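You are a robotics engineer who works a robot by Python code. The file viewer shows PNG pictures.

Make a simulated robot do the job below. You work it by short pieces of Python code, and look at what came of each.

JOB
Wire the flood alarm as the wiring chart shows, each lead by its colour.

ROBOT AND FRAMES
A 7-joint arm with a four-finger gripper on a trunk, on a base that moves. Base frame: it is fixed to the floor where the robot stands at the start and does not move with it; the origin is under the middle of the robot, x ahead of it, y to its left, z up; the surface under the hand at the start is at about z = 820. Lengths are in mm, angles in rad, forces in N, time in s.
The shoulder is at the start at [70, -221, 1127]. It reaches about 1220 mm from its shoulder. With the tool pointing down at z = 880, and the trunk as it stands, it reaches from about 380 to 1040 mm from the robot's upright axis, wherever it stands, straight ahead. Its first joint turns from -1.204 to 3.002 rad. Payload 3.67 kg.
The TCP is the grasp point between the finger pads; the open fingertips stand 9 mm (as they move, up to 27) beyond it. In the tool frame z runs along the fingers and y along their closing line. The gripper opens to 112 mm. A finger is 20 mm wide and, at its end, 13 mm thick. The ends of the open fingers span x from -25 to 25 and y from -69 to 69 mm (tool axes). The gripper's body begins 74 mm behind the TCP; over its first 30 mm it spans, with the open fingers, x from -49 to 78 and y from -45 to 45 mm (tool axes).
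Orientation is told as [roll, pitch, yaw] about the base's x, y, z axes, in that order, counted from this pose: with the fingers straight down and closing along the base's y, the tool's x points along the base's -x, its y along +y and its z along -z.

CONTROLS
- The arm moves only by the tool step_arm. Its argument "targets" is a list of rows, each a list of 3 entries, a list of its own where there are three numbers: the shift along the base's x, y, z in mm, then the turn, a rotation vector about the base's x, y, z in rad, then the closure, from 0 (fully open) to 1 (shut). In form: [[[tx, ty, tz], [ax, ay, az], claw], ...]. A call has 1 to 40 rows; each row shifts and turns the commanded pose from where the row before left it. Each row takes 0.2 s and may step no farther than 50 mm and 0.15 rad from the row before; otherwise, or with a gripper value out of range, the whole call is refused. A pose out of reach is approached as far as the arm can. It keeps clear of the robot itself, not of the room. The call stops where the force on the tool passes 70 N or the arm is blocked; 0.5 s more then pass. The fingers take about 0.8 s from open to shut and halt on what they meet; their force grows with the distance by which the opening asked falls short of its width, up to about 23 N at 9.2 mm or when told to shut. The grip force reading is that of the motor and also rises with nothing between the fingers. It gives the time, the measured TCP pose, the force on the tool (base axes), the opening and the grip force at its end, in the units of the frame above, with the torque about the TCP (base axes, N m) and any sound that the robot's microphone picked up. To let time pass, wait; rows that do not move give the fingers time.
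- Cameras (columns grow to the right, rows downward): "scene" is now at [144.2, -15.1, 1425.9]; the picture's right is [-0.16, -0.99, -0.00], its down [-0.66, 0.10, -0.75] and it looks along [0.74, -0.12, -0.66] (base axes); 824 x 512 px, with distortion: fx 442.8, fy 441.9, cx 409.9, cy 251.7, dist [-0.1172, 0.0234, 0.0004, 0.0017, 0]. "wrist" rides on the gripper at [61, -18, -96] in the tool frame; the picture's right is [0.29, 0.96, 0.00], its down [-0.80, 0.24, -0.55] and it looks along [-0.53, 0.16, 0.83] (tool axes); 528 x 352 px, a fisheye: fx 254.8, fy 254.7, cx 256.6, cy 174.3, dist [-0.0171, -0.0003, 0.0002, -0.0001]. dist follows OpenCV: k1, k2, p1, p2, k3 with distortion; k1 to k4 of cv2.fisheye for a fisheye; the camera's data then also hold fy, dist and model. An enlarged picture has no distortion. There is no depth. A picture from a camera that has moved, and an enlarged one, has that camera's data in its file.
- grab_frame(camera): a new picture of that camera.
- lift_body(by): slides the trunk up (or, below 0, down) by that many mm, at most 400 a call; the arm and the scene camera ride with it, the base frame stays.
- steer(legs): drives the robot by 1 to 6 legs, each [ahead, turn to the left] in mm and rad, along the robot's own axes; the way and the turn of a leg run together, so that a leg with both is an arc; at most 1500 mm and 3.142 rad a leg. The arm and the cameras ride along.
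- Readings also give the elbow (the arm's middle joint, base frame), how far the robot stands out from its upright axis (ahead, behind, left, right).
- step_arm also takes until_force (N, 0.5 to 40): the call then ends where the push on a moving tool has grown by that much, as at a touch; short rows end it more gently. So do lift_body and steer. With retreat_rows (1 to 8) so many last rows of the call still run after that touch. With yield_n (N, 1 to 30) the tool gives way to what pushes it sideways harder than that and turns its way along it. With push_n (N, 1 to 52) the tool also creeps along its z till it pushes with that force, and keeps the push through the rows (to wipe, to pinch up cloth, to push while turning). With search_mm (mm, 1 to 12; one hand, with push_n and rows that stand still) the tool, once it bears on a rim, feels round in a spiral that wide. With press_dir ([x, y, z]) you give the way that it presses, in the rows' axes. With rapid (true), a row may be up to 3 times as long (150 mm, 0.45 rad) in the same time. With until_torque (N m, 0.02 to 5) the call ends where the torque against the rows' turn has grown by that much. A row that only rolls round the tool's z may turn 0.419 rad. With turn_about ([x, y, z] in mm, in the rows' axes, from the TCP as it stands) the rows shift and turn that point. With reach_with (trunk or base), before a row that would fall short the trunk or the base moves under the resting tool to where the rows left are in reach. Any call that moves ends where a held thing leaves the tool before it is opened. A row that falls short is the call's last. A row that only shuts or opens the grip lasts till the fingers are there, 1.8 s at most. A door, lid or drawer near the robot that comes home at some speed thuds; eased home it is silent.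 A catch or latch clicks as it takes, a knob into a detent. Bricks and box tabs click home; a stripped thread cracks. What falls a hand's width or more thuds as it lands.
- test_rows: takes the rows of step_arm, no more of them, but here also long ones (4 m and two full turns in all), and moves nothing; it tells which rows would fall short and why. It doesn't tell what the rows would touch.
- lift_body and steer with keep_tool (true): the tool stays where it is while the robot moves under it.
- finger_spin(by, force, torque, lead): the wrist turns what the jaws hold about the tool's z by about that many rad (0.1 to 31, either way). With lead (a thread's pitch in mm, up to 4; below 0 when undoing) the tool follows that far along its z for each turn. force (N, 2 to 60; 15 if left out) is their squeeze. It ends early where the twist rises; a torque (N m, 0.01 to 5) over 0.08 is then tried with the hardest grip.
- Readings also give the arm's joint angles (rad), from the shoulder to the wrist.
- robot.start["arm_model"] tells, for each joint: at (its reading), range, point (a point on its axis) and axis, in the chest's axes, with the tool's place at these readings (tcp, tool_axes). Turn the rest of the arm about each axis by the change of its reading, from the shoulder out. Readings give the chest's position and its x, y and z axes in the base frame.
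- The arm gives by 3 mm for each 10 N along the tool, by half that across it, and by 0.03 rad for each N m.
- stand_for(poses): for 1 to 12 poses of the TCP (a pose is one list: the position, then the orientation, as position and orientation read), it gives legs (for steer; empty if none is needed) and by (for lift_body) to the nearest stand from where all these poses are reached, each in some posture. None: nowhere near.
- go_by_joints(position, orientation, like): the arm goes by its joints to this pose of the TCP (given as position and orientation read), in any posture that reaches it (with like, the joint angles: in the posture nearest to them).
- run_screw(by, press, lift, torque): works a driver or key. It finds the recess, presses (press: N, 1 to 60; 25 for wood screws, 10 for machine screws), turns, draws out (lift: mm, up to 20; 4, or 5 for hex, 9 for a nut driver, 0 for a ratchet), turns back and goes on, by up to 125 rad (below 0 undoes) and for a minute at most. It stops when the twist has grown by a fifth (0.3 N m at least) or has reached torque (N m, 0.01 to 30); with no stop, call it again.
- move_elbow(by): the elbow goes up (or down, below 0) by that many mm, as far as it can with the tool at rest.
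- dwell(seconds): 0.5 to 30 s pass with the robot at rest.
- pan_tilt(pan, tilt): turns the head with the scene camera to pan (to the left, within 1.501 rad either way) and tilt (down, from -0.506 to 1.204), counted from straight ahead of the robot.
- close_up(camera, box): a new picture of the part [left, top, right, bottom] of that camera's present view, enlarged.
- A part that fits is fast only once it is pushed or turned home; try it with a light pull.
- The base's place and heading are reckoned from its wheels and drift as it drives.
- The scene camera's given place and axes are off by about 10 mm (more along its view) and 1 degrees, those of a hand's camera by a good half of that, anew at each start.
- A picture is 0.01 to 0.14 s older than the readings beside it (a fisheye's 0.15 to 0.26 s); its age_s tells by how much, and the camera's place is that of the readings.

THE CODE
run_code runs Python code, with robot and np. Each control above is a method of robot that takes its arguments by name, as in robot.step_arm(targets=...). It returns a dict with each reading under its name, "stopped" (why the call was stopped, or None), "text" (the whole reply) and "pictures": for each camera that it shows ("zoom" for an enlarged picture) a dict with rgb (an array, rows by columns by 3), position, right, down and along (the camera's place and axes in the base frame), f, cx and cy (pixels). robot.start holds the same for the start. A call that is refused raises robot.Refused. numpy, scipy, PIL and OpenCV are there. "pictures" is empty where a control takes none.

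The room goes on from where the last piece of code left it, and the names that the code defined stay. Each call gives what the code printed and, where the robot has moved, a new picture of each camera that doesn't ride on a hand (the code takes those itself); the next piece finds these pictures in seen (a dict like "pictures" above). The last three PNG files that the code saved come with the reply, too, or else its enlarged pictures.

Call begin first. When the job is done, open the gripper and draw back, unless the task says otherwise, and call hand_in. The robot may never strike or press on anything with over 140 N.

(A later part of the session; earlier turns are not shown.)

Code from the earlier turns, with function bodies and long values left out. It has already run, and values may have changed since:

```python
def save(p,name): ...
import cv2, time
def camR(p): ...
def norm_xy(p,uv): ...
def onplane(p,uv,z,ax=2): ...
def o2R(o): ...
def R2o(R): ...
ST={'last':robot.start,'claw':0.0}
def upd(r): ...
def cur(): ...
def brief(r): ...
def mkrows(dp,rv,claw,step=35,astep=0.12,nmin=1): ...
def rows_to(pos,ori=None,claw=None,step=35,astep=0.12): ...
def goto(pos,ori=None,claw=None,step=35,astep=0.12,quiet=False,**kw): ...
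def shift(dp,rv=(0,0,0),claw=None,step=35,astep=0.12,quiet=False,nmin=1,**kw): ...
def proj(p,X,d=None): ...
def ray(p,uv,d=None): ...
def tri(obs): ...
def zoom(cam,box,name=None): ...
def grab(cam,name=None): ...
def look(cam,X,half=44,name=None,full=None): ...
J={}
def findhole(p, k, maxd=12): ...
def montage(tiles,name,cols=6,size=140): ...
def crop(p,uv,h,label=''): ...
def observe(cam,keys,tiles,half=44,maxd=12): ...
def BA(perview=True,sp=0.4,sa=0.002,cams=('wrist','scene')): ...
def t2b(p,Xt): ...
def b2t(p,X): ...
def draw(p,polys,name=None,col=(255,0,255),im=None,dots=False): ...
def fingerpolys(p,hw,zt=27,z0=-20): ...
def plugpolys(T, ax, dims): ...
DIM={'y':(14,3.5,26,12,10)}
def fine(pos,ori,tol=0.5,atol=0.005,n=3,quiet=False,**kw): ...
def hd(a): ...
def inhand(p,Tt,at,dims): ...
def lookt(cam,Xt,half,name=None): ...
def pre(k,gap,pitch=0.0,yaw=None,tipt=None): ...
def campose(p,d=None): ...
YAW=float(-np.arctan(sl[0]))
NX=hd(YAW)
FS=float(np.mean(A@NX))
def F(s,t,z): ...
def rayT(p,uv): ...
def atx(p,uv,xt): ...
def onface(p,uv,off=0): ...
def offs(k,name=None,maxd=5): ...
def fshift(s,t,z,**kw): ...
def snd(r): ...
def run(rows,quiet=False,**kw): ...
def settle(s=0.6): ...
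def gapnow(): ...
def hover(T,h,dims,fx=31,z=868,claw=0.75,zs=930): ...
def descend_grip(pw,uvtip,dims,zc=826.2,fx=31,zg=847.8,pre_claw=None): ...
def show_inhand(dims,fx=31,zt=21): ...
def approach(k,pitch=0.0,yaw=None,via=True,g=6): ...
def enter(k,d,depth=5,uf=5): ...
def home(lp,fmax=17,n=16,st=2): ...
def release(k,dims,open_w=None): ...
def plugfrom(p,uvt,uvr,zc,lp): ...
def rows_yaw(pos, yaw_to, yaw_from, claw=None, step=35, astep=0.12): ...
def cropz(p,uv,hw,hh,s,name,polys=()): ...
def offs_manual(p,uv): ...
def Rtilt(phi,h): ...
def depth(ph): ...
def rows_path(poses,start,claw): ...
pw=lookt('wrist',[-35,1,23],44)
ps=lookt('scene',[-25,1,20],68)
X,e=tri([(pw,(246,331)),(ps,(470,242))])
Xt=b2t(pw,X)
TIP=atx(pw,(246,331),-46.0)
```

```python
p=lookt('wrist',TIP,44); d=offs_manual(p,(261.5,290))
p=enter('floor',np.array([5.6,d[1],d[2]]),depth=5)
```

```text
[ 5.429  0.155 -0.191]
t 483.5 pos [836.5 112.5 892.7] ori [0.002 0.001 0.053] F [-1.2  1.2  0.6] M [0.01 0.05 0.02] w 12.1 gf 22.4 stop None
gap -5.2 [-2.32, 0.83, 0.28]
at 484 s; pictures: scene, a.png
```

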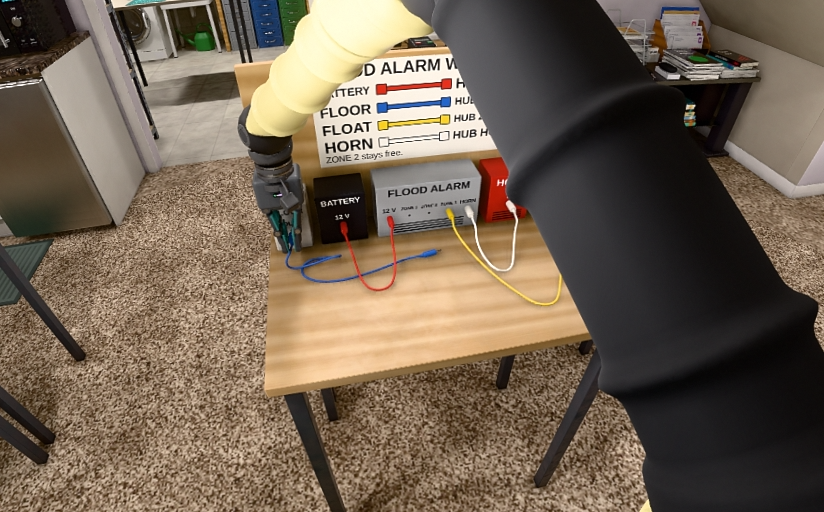

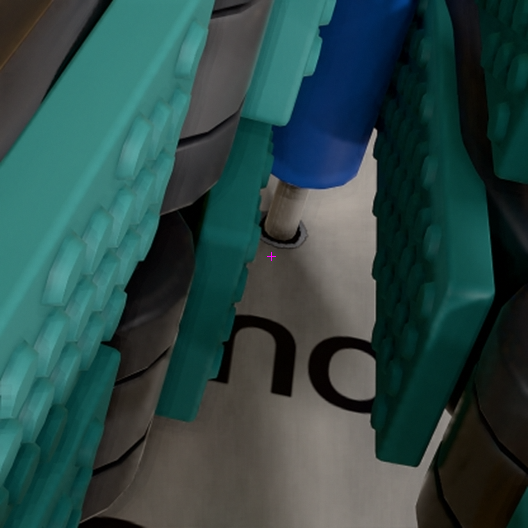

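```python
ok=home(14); print(ok)
if ok:
    release('floor',DIM['b']); 
    goto([720,60,1000],[0,0,YAW],claw=0.72); goto([700,-150,1080],[0,0,YAW]); settle(5)
    ps=look('scene',[810,-160,826],68,'c.png')
```

```text
-5.54 [-4.05  1.25  0.95] My 0.07 
-8.16 [-3.01  1.4   1.11] My 0.05 
-9.51 [-5.9   0.14  0.93] My 0.08 
-10.05 [-8.88 -0.81  0.27] My 0.2 
-12.26 [-11.64  -0.99   2.19] My 0.18 
  SOUND: ['heard: snap']
-14.23 [-9.31 -0.27 -0.3 ] My 0.2 
-15.12 [-11.04  -0.37   0.09] My 0.27 
-15.05 [-16.1   -0.87  -0.19] My 0.35 
-15.08 [-21.31  -0.66  -0.44] My 0.39 
True
-15.05 [-16.2, -0.55, -0.46]
-15.15 [-10.68, -0.7, 0.93]
-15.11 [-3.5, 1.69, -0.71]
-15.11 [-3.14, 1.39, -0.78]
-15.11 [-1.42, 1.51, -1.44]
-15.1 [2.46, 0.55, -2.29]
-15.08 [-0.48, 0.65, -1.4]
t 506.9 pos [846.6 114.2 893.9] ori [-0.002  0.001  0.053] F [-0.2 -0.1 -0.4] M [-0.02 -0.04 -0.03] w 22.2 gf 0.1 stop None
t 508.6 pos [834.3 112.1 938.6] ori [-0.002  0.001  0.053] F [-1.3 -0.1  0.2] M [-0.03 -0.02 -0.01] w 22.2 gf 0.0 stop None
t 509.5 pos [796.  113.1 979.8] ori [-0.002 -0.002  0.043] F [-0.4 -0.3  0. ] M [-0.01  0.04  0.01] w 55.9 gf 0.1 stop None
t 511.1 pos [ 719.    59.2 1002.1] ori [ 0.003 -0.003  0.052] F [-0.2 -0.4  1.2] M [-0.06  0.01  0.  ] w 30.8 gf 0.0 stop None
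t 513.0 pos [ 702.6 -151.1 1075.3] ori [ 0.002 -0.001  0.045] F [ 0.4 -0.2  0. ] M [-0.01  0.03 -0.02] w 30.8 gf 0.1 stop None
at 518 s; pictures: scene, a.png, b.png, c.png
```

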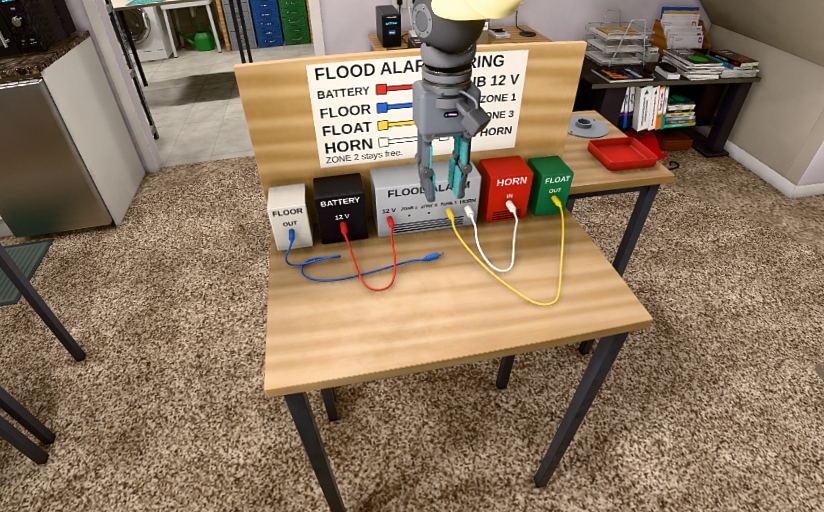

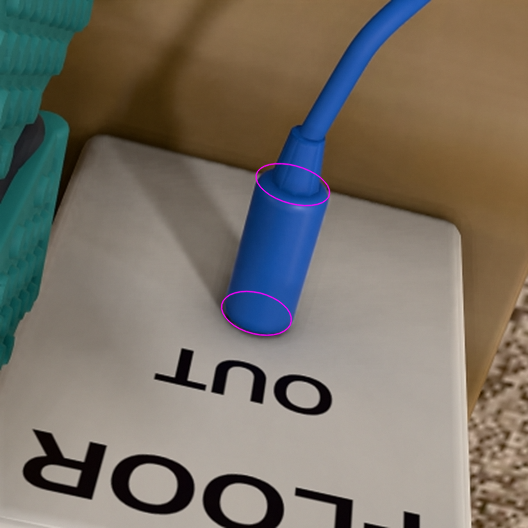

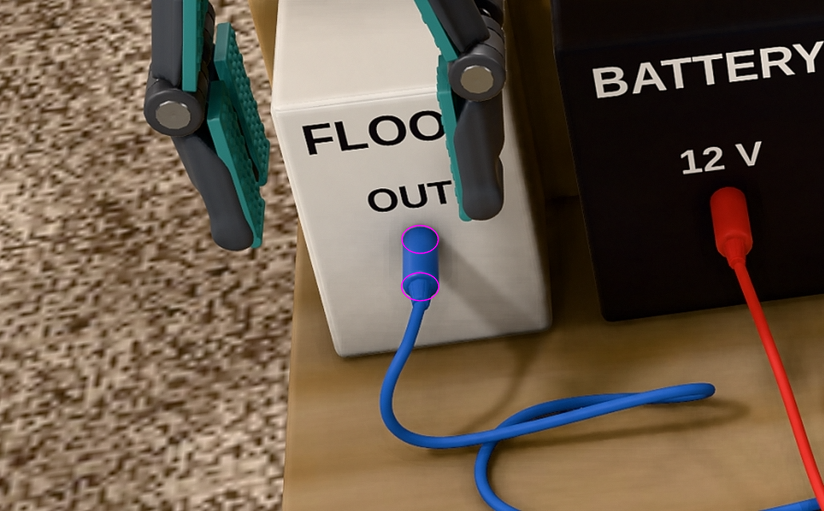

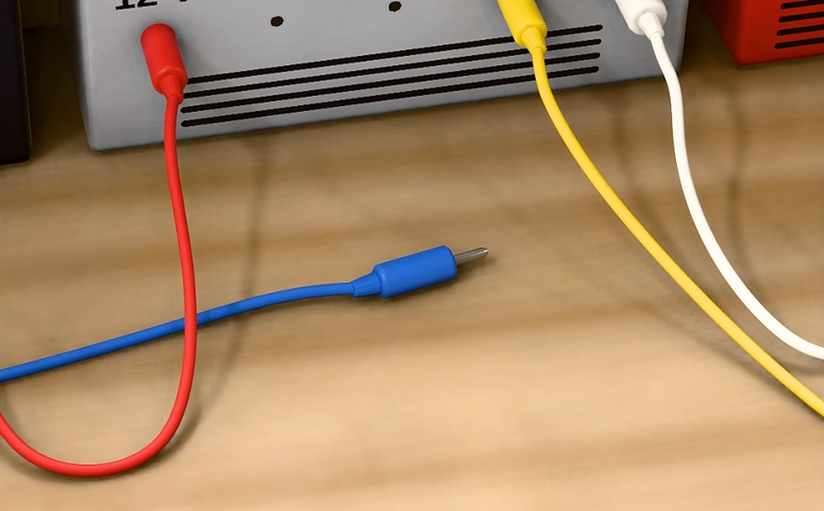

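```python
Tb2,hb2=plugfrom(ps,(488,250),(353,289),826.5,14); print(FS-Tb2@NX)
G=Tb2-31*hd(hb2)
r=run(rows_yaw([G[0]-10,G[1],960],hb2,YAW))
if not r['stopped']: pw,ps=hover(Tb2,hb2,DIM['b'],z=868,claw=0.74)
```

```text
tip [ 807.884 -186.114  826.5  ] len 49.8 heading -1.328
86.42742429163457
t 520.9 pos [ 784.5 -141.6  960.6] ori [ 0.     0.004 -1.329] F [ 0.6 -0.5 -0.8] M [0.01 0.   0.  ] w 30.8 gf 0.0 stop None
t 524.2 pos [ 797.  -144.7  866.6] ori [-0.002 -0.003 -1.328] F [0.  0.3 0.6] M [-0.02 -0.02 -0.01] w 29.1 gf 0.1 stop None
at 524 s; pictures: scene, a.png, b.png
```

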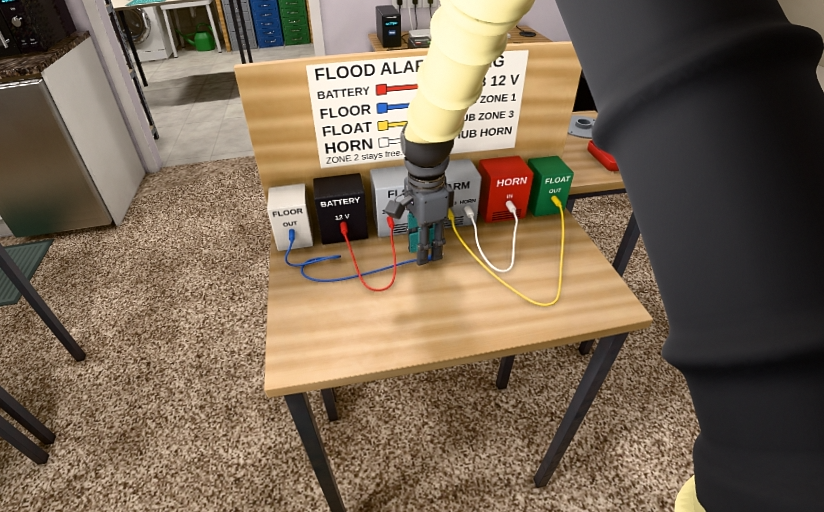

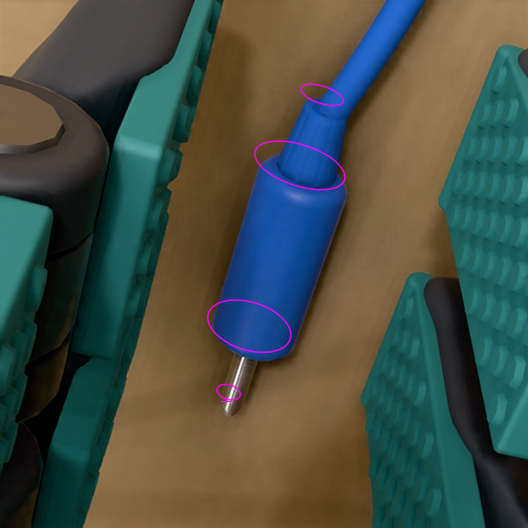

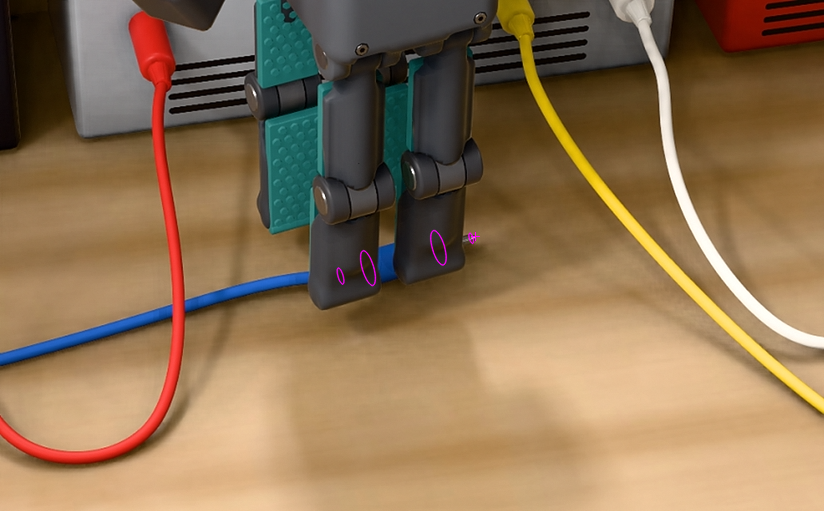

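```python
descend_grip(pw,(228,416),DIM['b'],zc=826.8,zg=848.0,fx=32)
shift([0,0,18],step=6); settle()
r=run(rows_yaw([680,-190,868],-1.6,hb2,step=10,astep=0.04),until_force=4)
if not r['stopped']: r=run(rows_yaw([590,-235,880],-1.9,-1.6,step=10,astep=0.04),until_force=4)
settle()
pw,ps=show_inhand(DIM['b'],zt=21); zoom('scene',[260,190,520,380],'c.png')
```

```text
tip in tool [-44.684   1.817  39.931]
t 526.5 pos [ 798.2 -140.   846.8] ori [-0.002 -0.003 -1.328] F [ 0.  -0.1 -0.4] M [ 0.01  0.02 -0.01] w 29.1 gf 0.1 stop None
[0.12, 0.12, 0.16]
t 529.4 pos [ 796.6 -140.7  847.2] ori [-0.002 -0.002 -1.328] F [-0.3 -0.1 -0.7] M [ 0.02 -0.01  0.02] w 12.1 gf 23.1 stop None
t 530.4 pos [ 796.8 -139.8  865.2] ori [-0.002 -0.002 -1.328] F [-0.3  0.1  0.1] M [ 0.01 -0.01  0.01] w 12.1 gf 22.8 stop None
t 536.6 pos [ 681.9 -192.4  867.5] ori [ 0.003  0.005 -1.597] F [ 0.1  0.  -0.9] M [ 0.03 -0.01  0.  ] w 11.5 gf 23.1 stop None
t 541.1 pos [ 588.1 -234.3  880. ] ori [ 0.     0.004 -1.9  ] F [ 0.  -0.1 -0.5] M [-0.01 -0.01  0.  ] w 11.5 gf 22.7 stop None
at 542 s; pictures: scene, a.png, b.png, c.png
```

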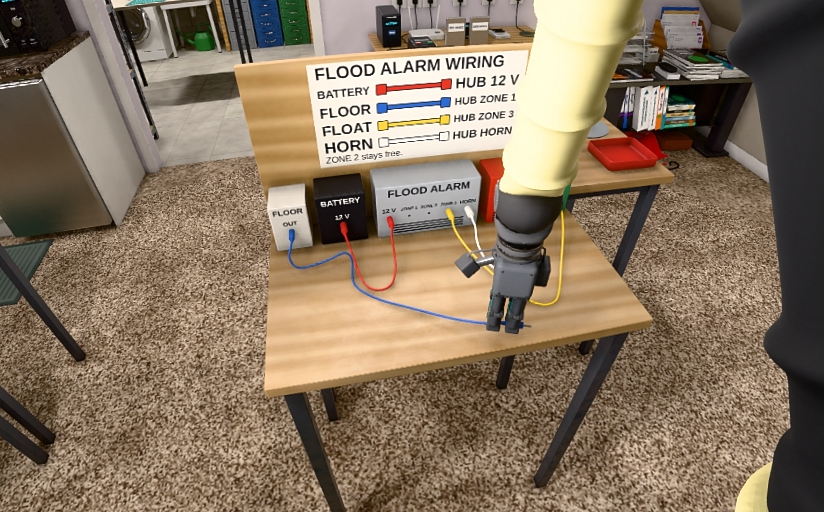

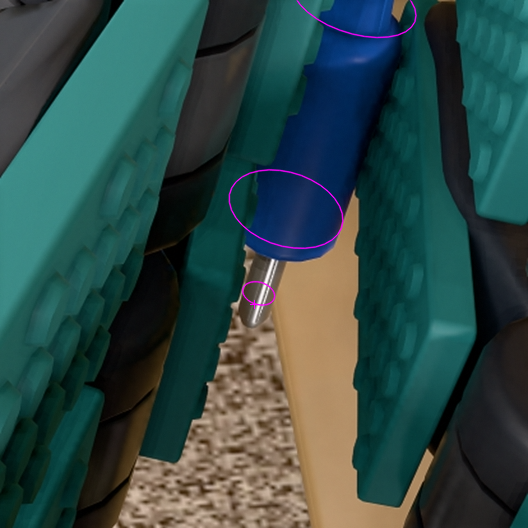

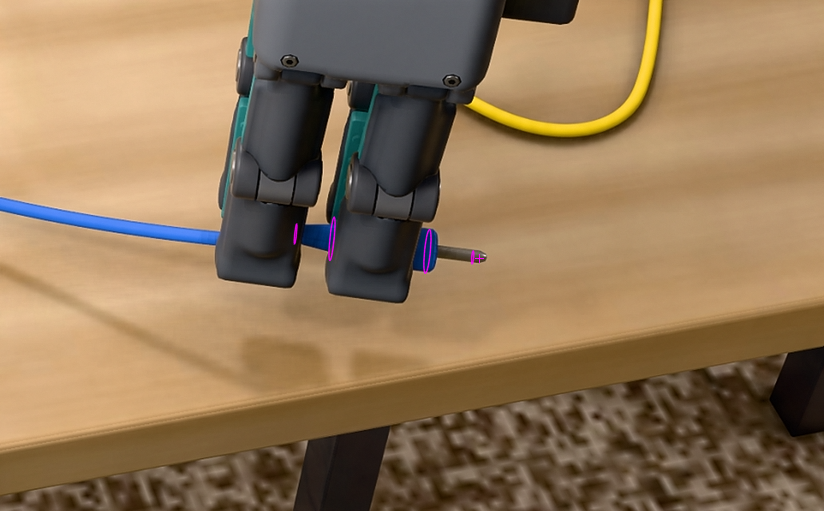

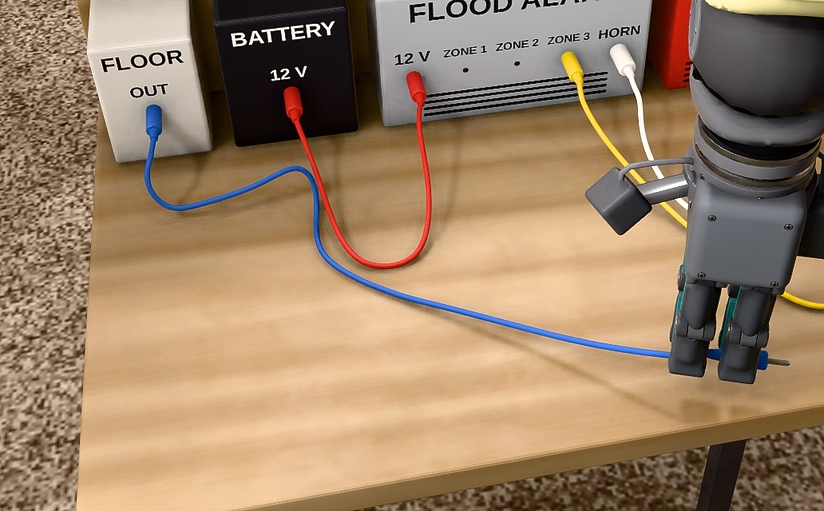

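```python
X,e=tri([(pw,(250,327)),(ps,(488,258))]); Xt=b2t(pw,X); print(Xt,e); TIP=atx(pw,(250,327),Xt[0]); print(TIP)
pos,ori=pre('z1',45)
run(rows_yaw([690,-180,900],-0.8,-1.9,step=12,astep=0.08))
run(rows_yaw(pos+[0,0,6],YAW,-0.8,step=12,astep=0.08)); settle()
d=approach('z1',via=False,g=6); lookt('scene',[-30,0,21],68,'b.png')
```

```text
[-47.562   1.081  20.415] [0.225 0.225]
[-47.562   1.193  20.149]
t 545.0 pos [ 690.  -179.   900.8] ori [ 0.     0.    -0.801] F [0.4 0.3 0.2] M [-0.03  0.03  0.03] w 11.5 gf 23.0 stop None
t 547.6 pos [ 796.5 -134.2  895.8] ori [-0.002 -0.005  0.049] F [ 0.5 -0.1  0.6] M [-0.01 -0.02  0.01] w 11.5 gf 22.4 stop None
gap,left,up [15.474 -0.604  1.355]  hole vs map -0.3845102507247339 -0.07253587617128687 dia 4.49
gap,left,up [ 6.156  0.471 -1.   ]  hole vs map 0.8426128027030689 -0.4274189588527406 dia 4.48
t 551.5 pos [ 835.3 -130.   891.2] ori [-0.001  0.004  0.047] F [-0.3  0.9 -0.2] M [0.01 0.01 0.02] w 11.5 gf 22.1 stop None
at 551 s; pictures: scene, a.png, b.png
```

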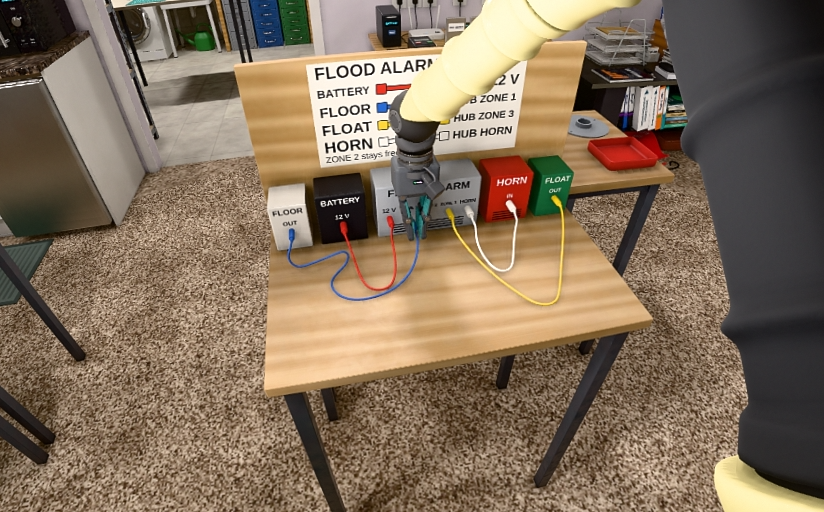

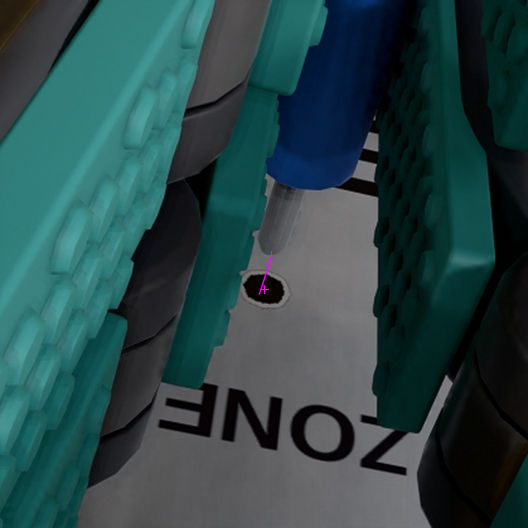

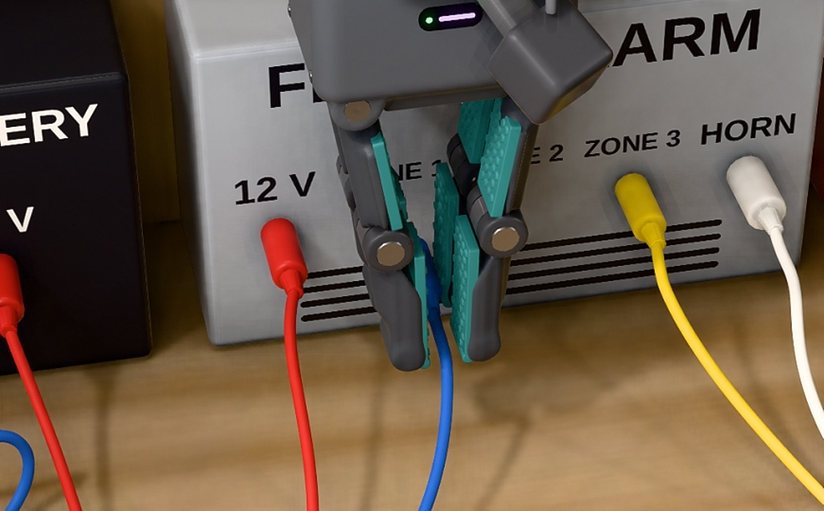

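```python
p=enter('z1',np.array([d[0],0.5,-0.6]),depth=5); save(p,'c.png')
ok=False
if gapnow()<-3 and abs(ST['last']['mean force'][0])<4.5:
    ok=home(14); print(ok); p=lookt('wrist',TIP,44,'a.png')
```

```text
t 555.1 pos [ 847.2 -129.8  890.3] ori [0.001 0.004 0.048] F [-3.   1.4  0.6] M [0.02 0.04 0.04] w 11.5 gf 22.6 stop None
gap -5.74 [-3.19, 1.3, 1.06]
-7.91 [-2.22  1.95  0.83] My -0.01 
-8.68 [-4.59  1.7   1.11] My 0.08 
-8.7 [-8.03  0.1   1.11] My 0.09 
-9.17 [-9.2  -0.5   0.92] My 0.16 
-13.56 [-8.69 -0.48  0.6 ] My 0.16 
  SOUND: ['heard: snap']
-12.93 [-8.6  -0.26  0.55] My 0.18 
-13.2 [-16.52  -0.63   1.38] My 0.22 
-13.19 [-22.11  -0.08   2.03] My 0.35 
True
at 566 s; pictures: scene, c.png, a.png
```

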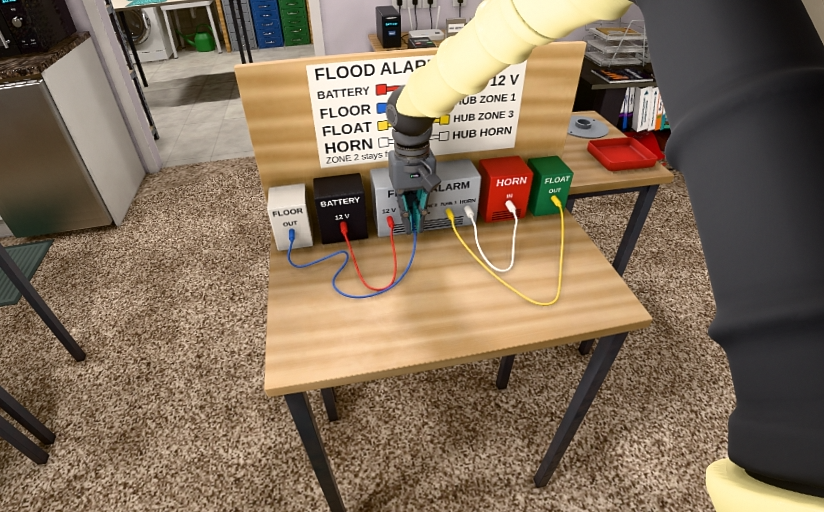

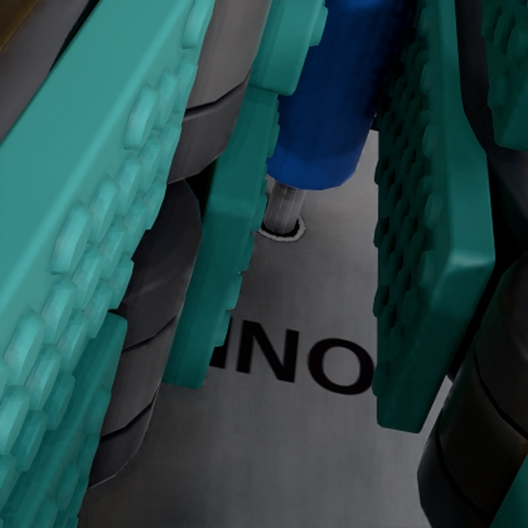

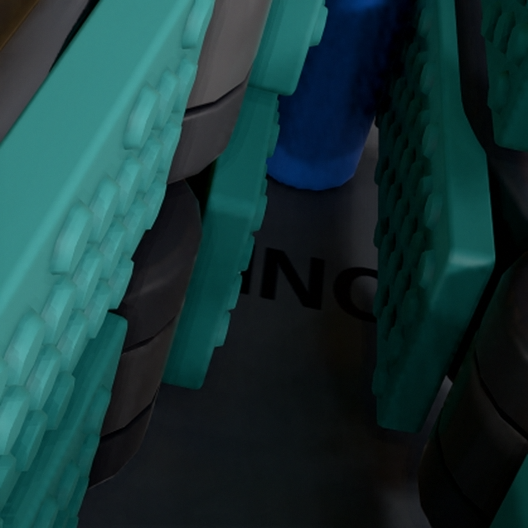

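```python
release('z1',DIM['b'],20)
goto([700,-130,1060],[0,0,YAW],claw=0.3); goto([560,-330,1250],[0,0,0],claw=0.0); settle(10)
plugs=dict(floor='b',bat='r',v12='r',z1='b',z3='y',hh='w',horn='w',flt='y')
tiles=[]
for k,c in plugs.items():
    p=look('scene',J[k]-NX*10,68); im=draw(p,plugpolys(J[k],NX,DIM[c])[:2]); q=dict(p); q['rgb']=im
    uv=proj(p,J[k]-NX*6); tiles.append(cv2.getRectSubPix(im,(160,160),(float(uv[0]),float(uv[1]-15))))
montage(tiles,'a.png',cols=4,size=260)
zoom('scene',[250,40,600,320],'b.png'); zoom('scene',[360,170,500,260],'c.png')
```

```text
-13.28 [-17.01, -0.54, 0.72]
-13.3 [-10.1, 0.9, 0.17]
-13.24 [-3.36, 1.21, 0.03]
-13.28 [-0.99, 0.89, -2.04]
-13.24 [2.04, 1.18, -0.05]
-13.18 [-0.22, 1.03, -1.04]
t 573.1 pos [ 855.9 -129.8  891.4] ori [0.002 0.007 0.05 ] F [-0.1  0.2  0.2] M [-0.03 -0.01  0.04] w 19.7 gf 0.1 stop None
t 574.9 pos [ 844.5 -129.2  936.1] ori [0.002 0.007 0.05 ] F [ 0.1 -1.1  0.2] M [-0.05 -0.01 -0.01] w 19.7 gf 0.1 stop None
t 575.7 pos [ 805.6 -129.4  976.4] ori [ 0.    -0.003  0.049] F [0.2 0.4 0. ] M [0.   0.02 0.03] w 55.7 gf 0.0 stop None
t 578.0 pos [ 700.6 -132.2 1060.1] ori [0.003 0.001 0.049] F [-0.7 -0.4  0. ] M [ 0.02 -0.02  0.02] w 78.7 gf 0.1 stop None
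t 581.1 pos [ 558.6 -328.8 1250.2] ori [-0.007 -0.005 -0.003] F [-0.5 -0.6 -0.4] M [ 0.03 -0.02  0.04] w 111.4 gf 0.1 stop None
at 591 s; pictures: scene, a.png, b.png, c.png
```

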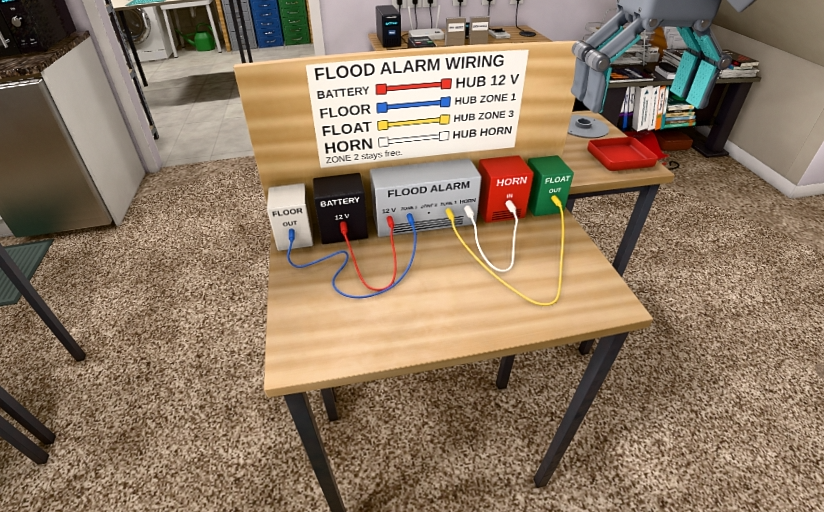

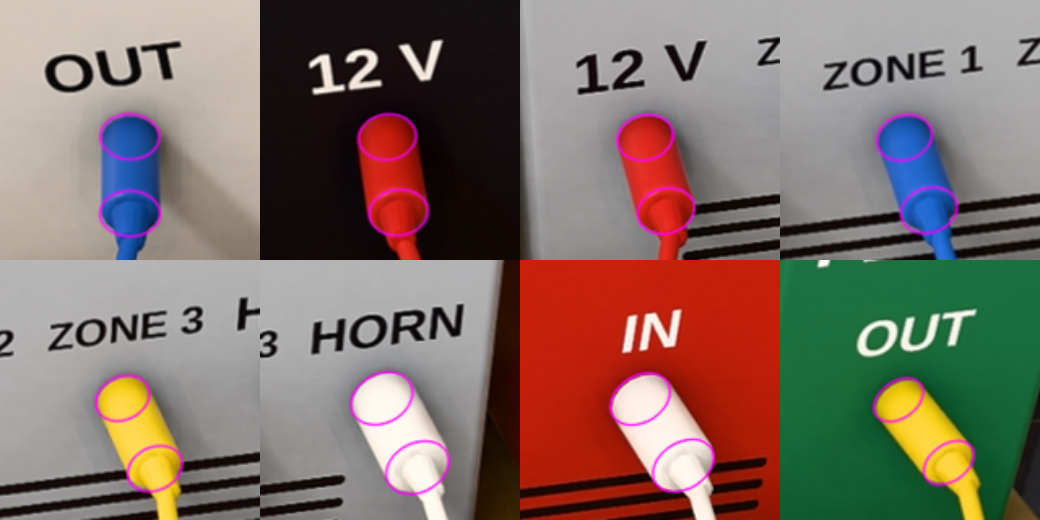

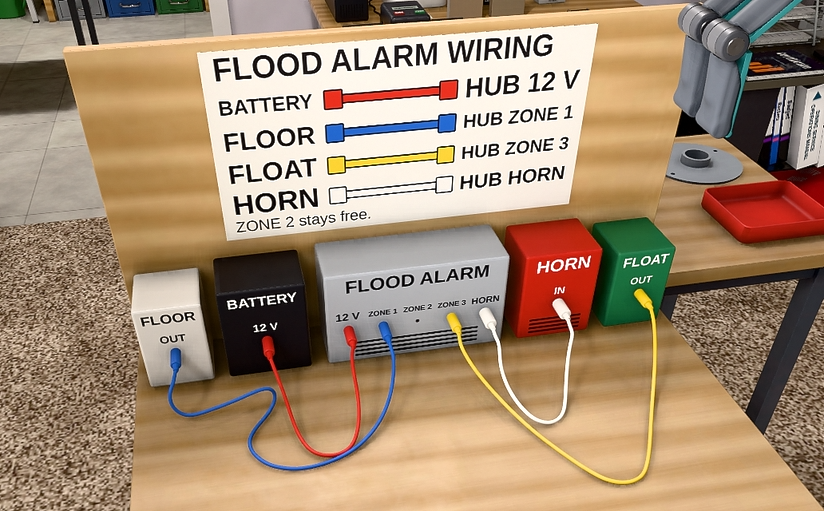

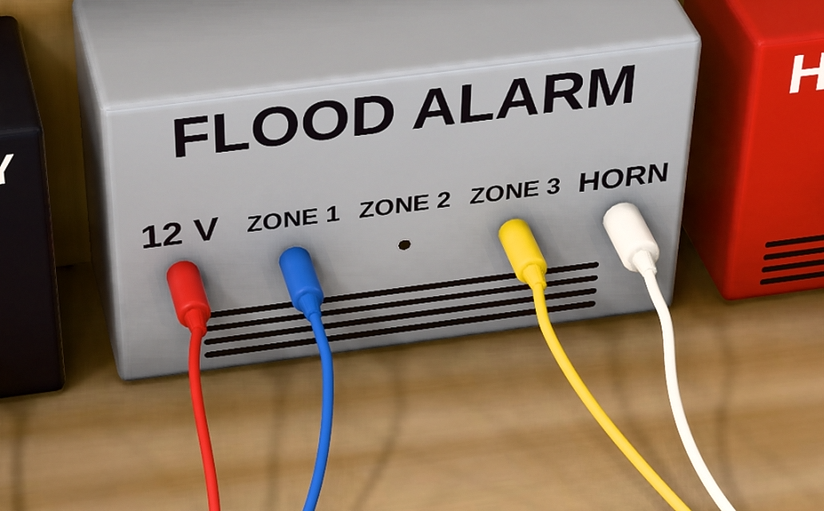

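Request:
hand_in()

```text
Handed in.
```

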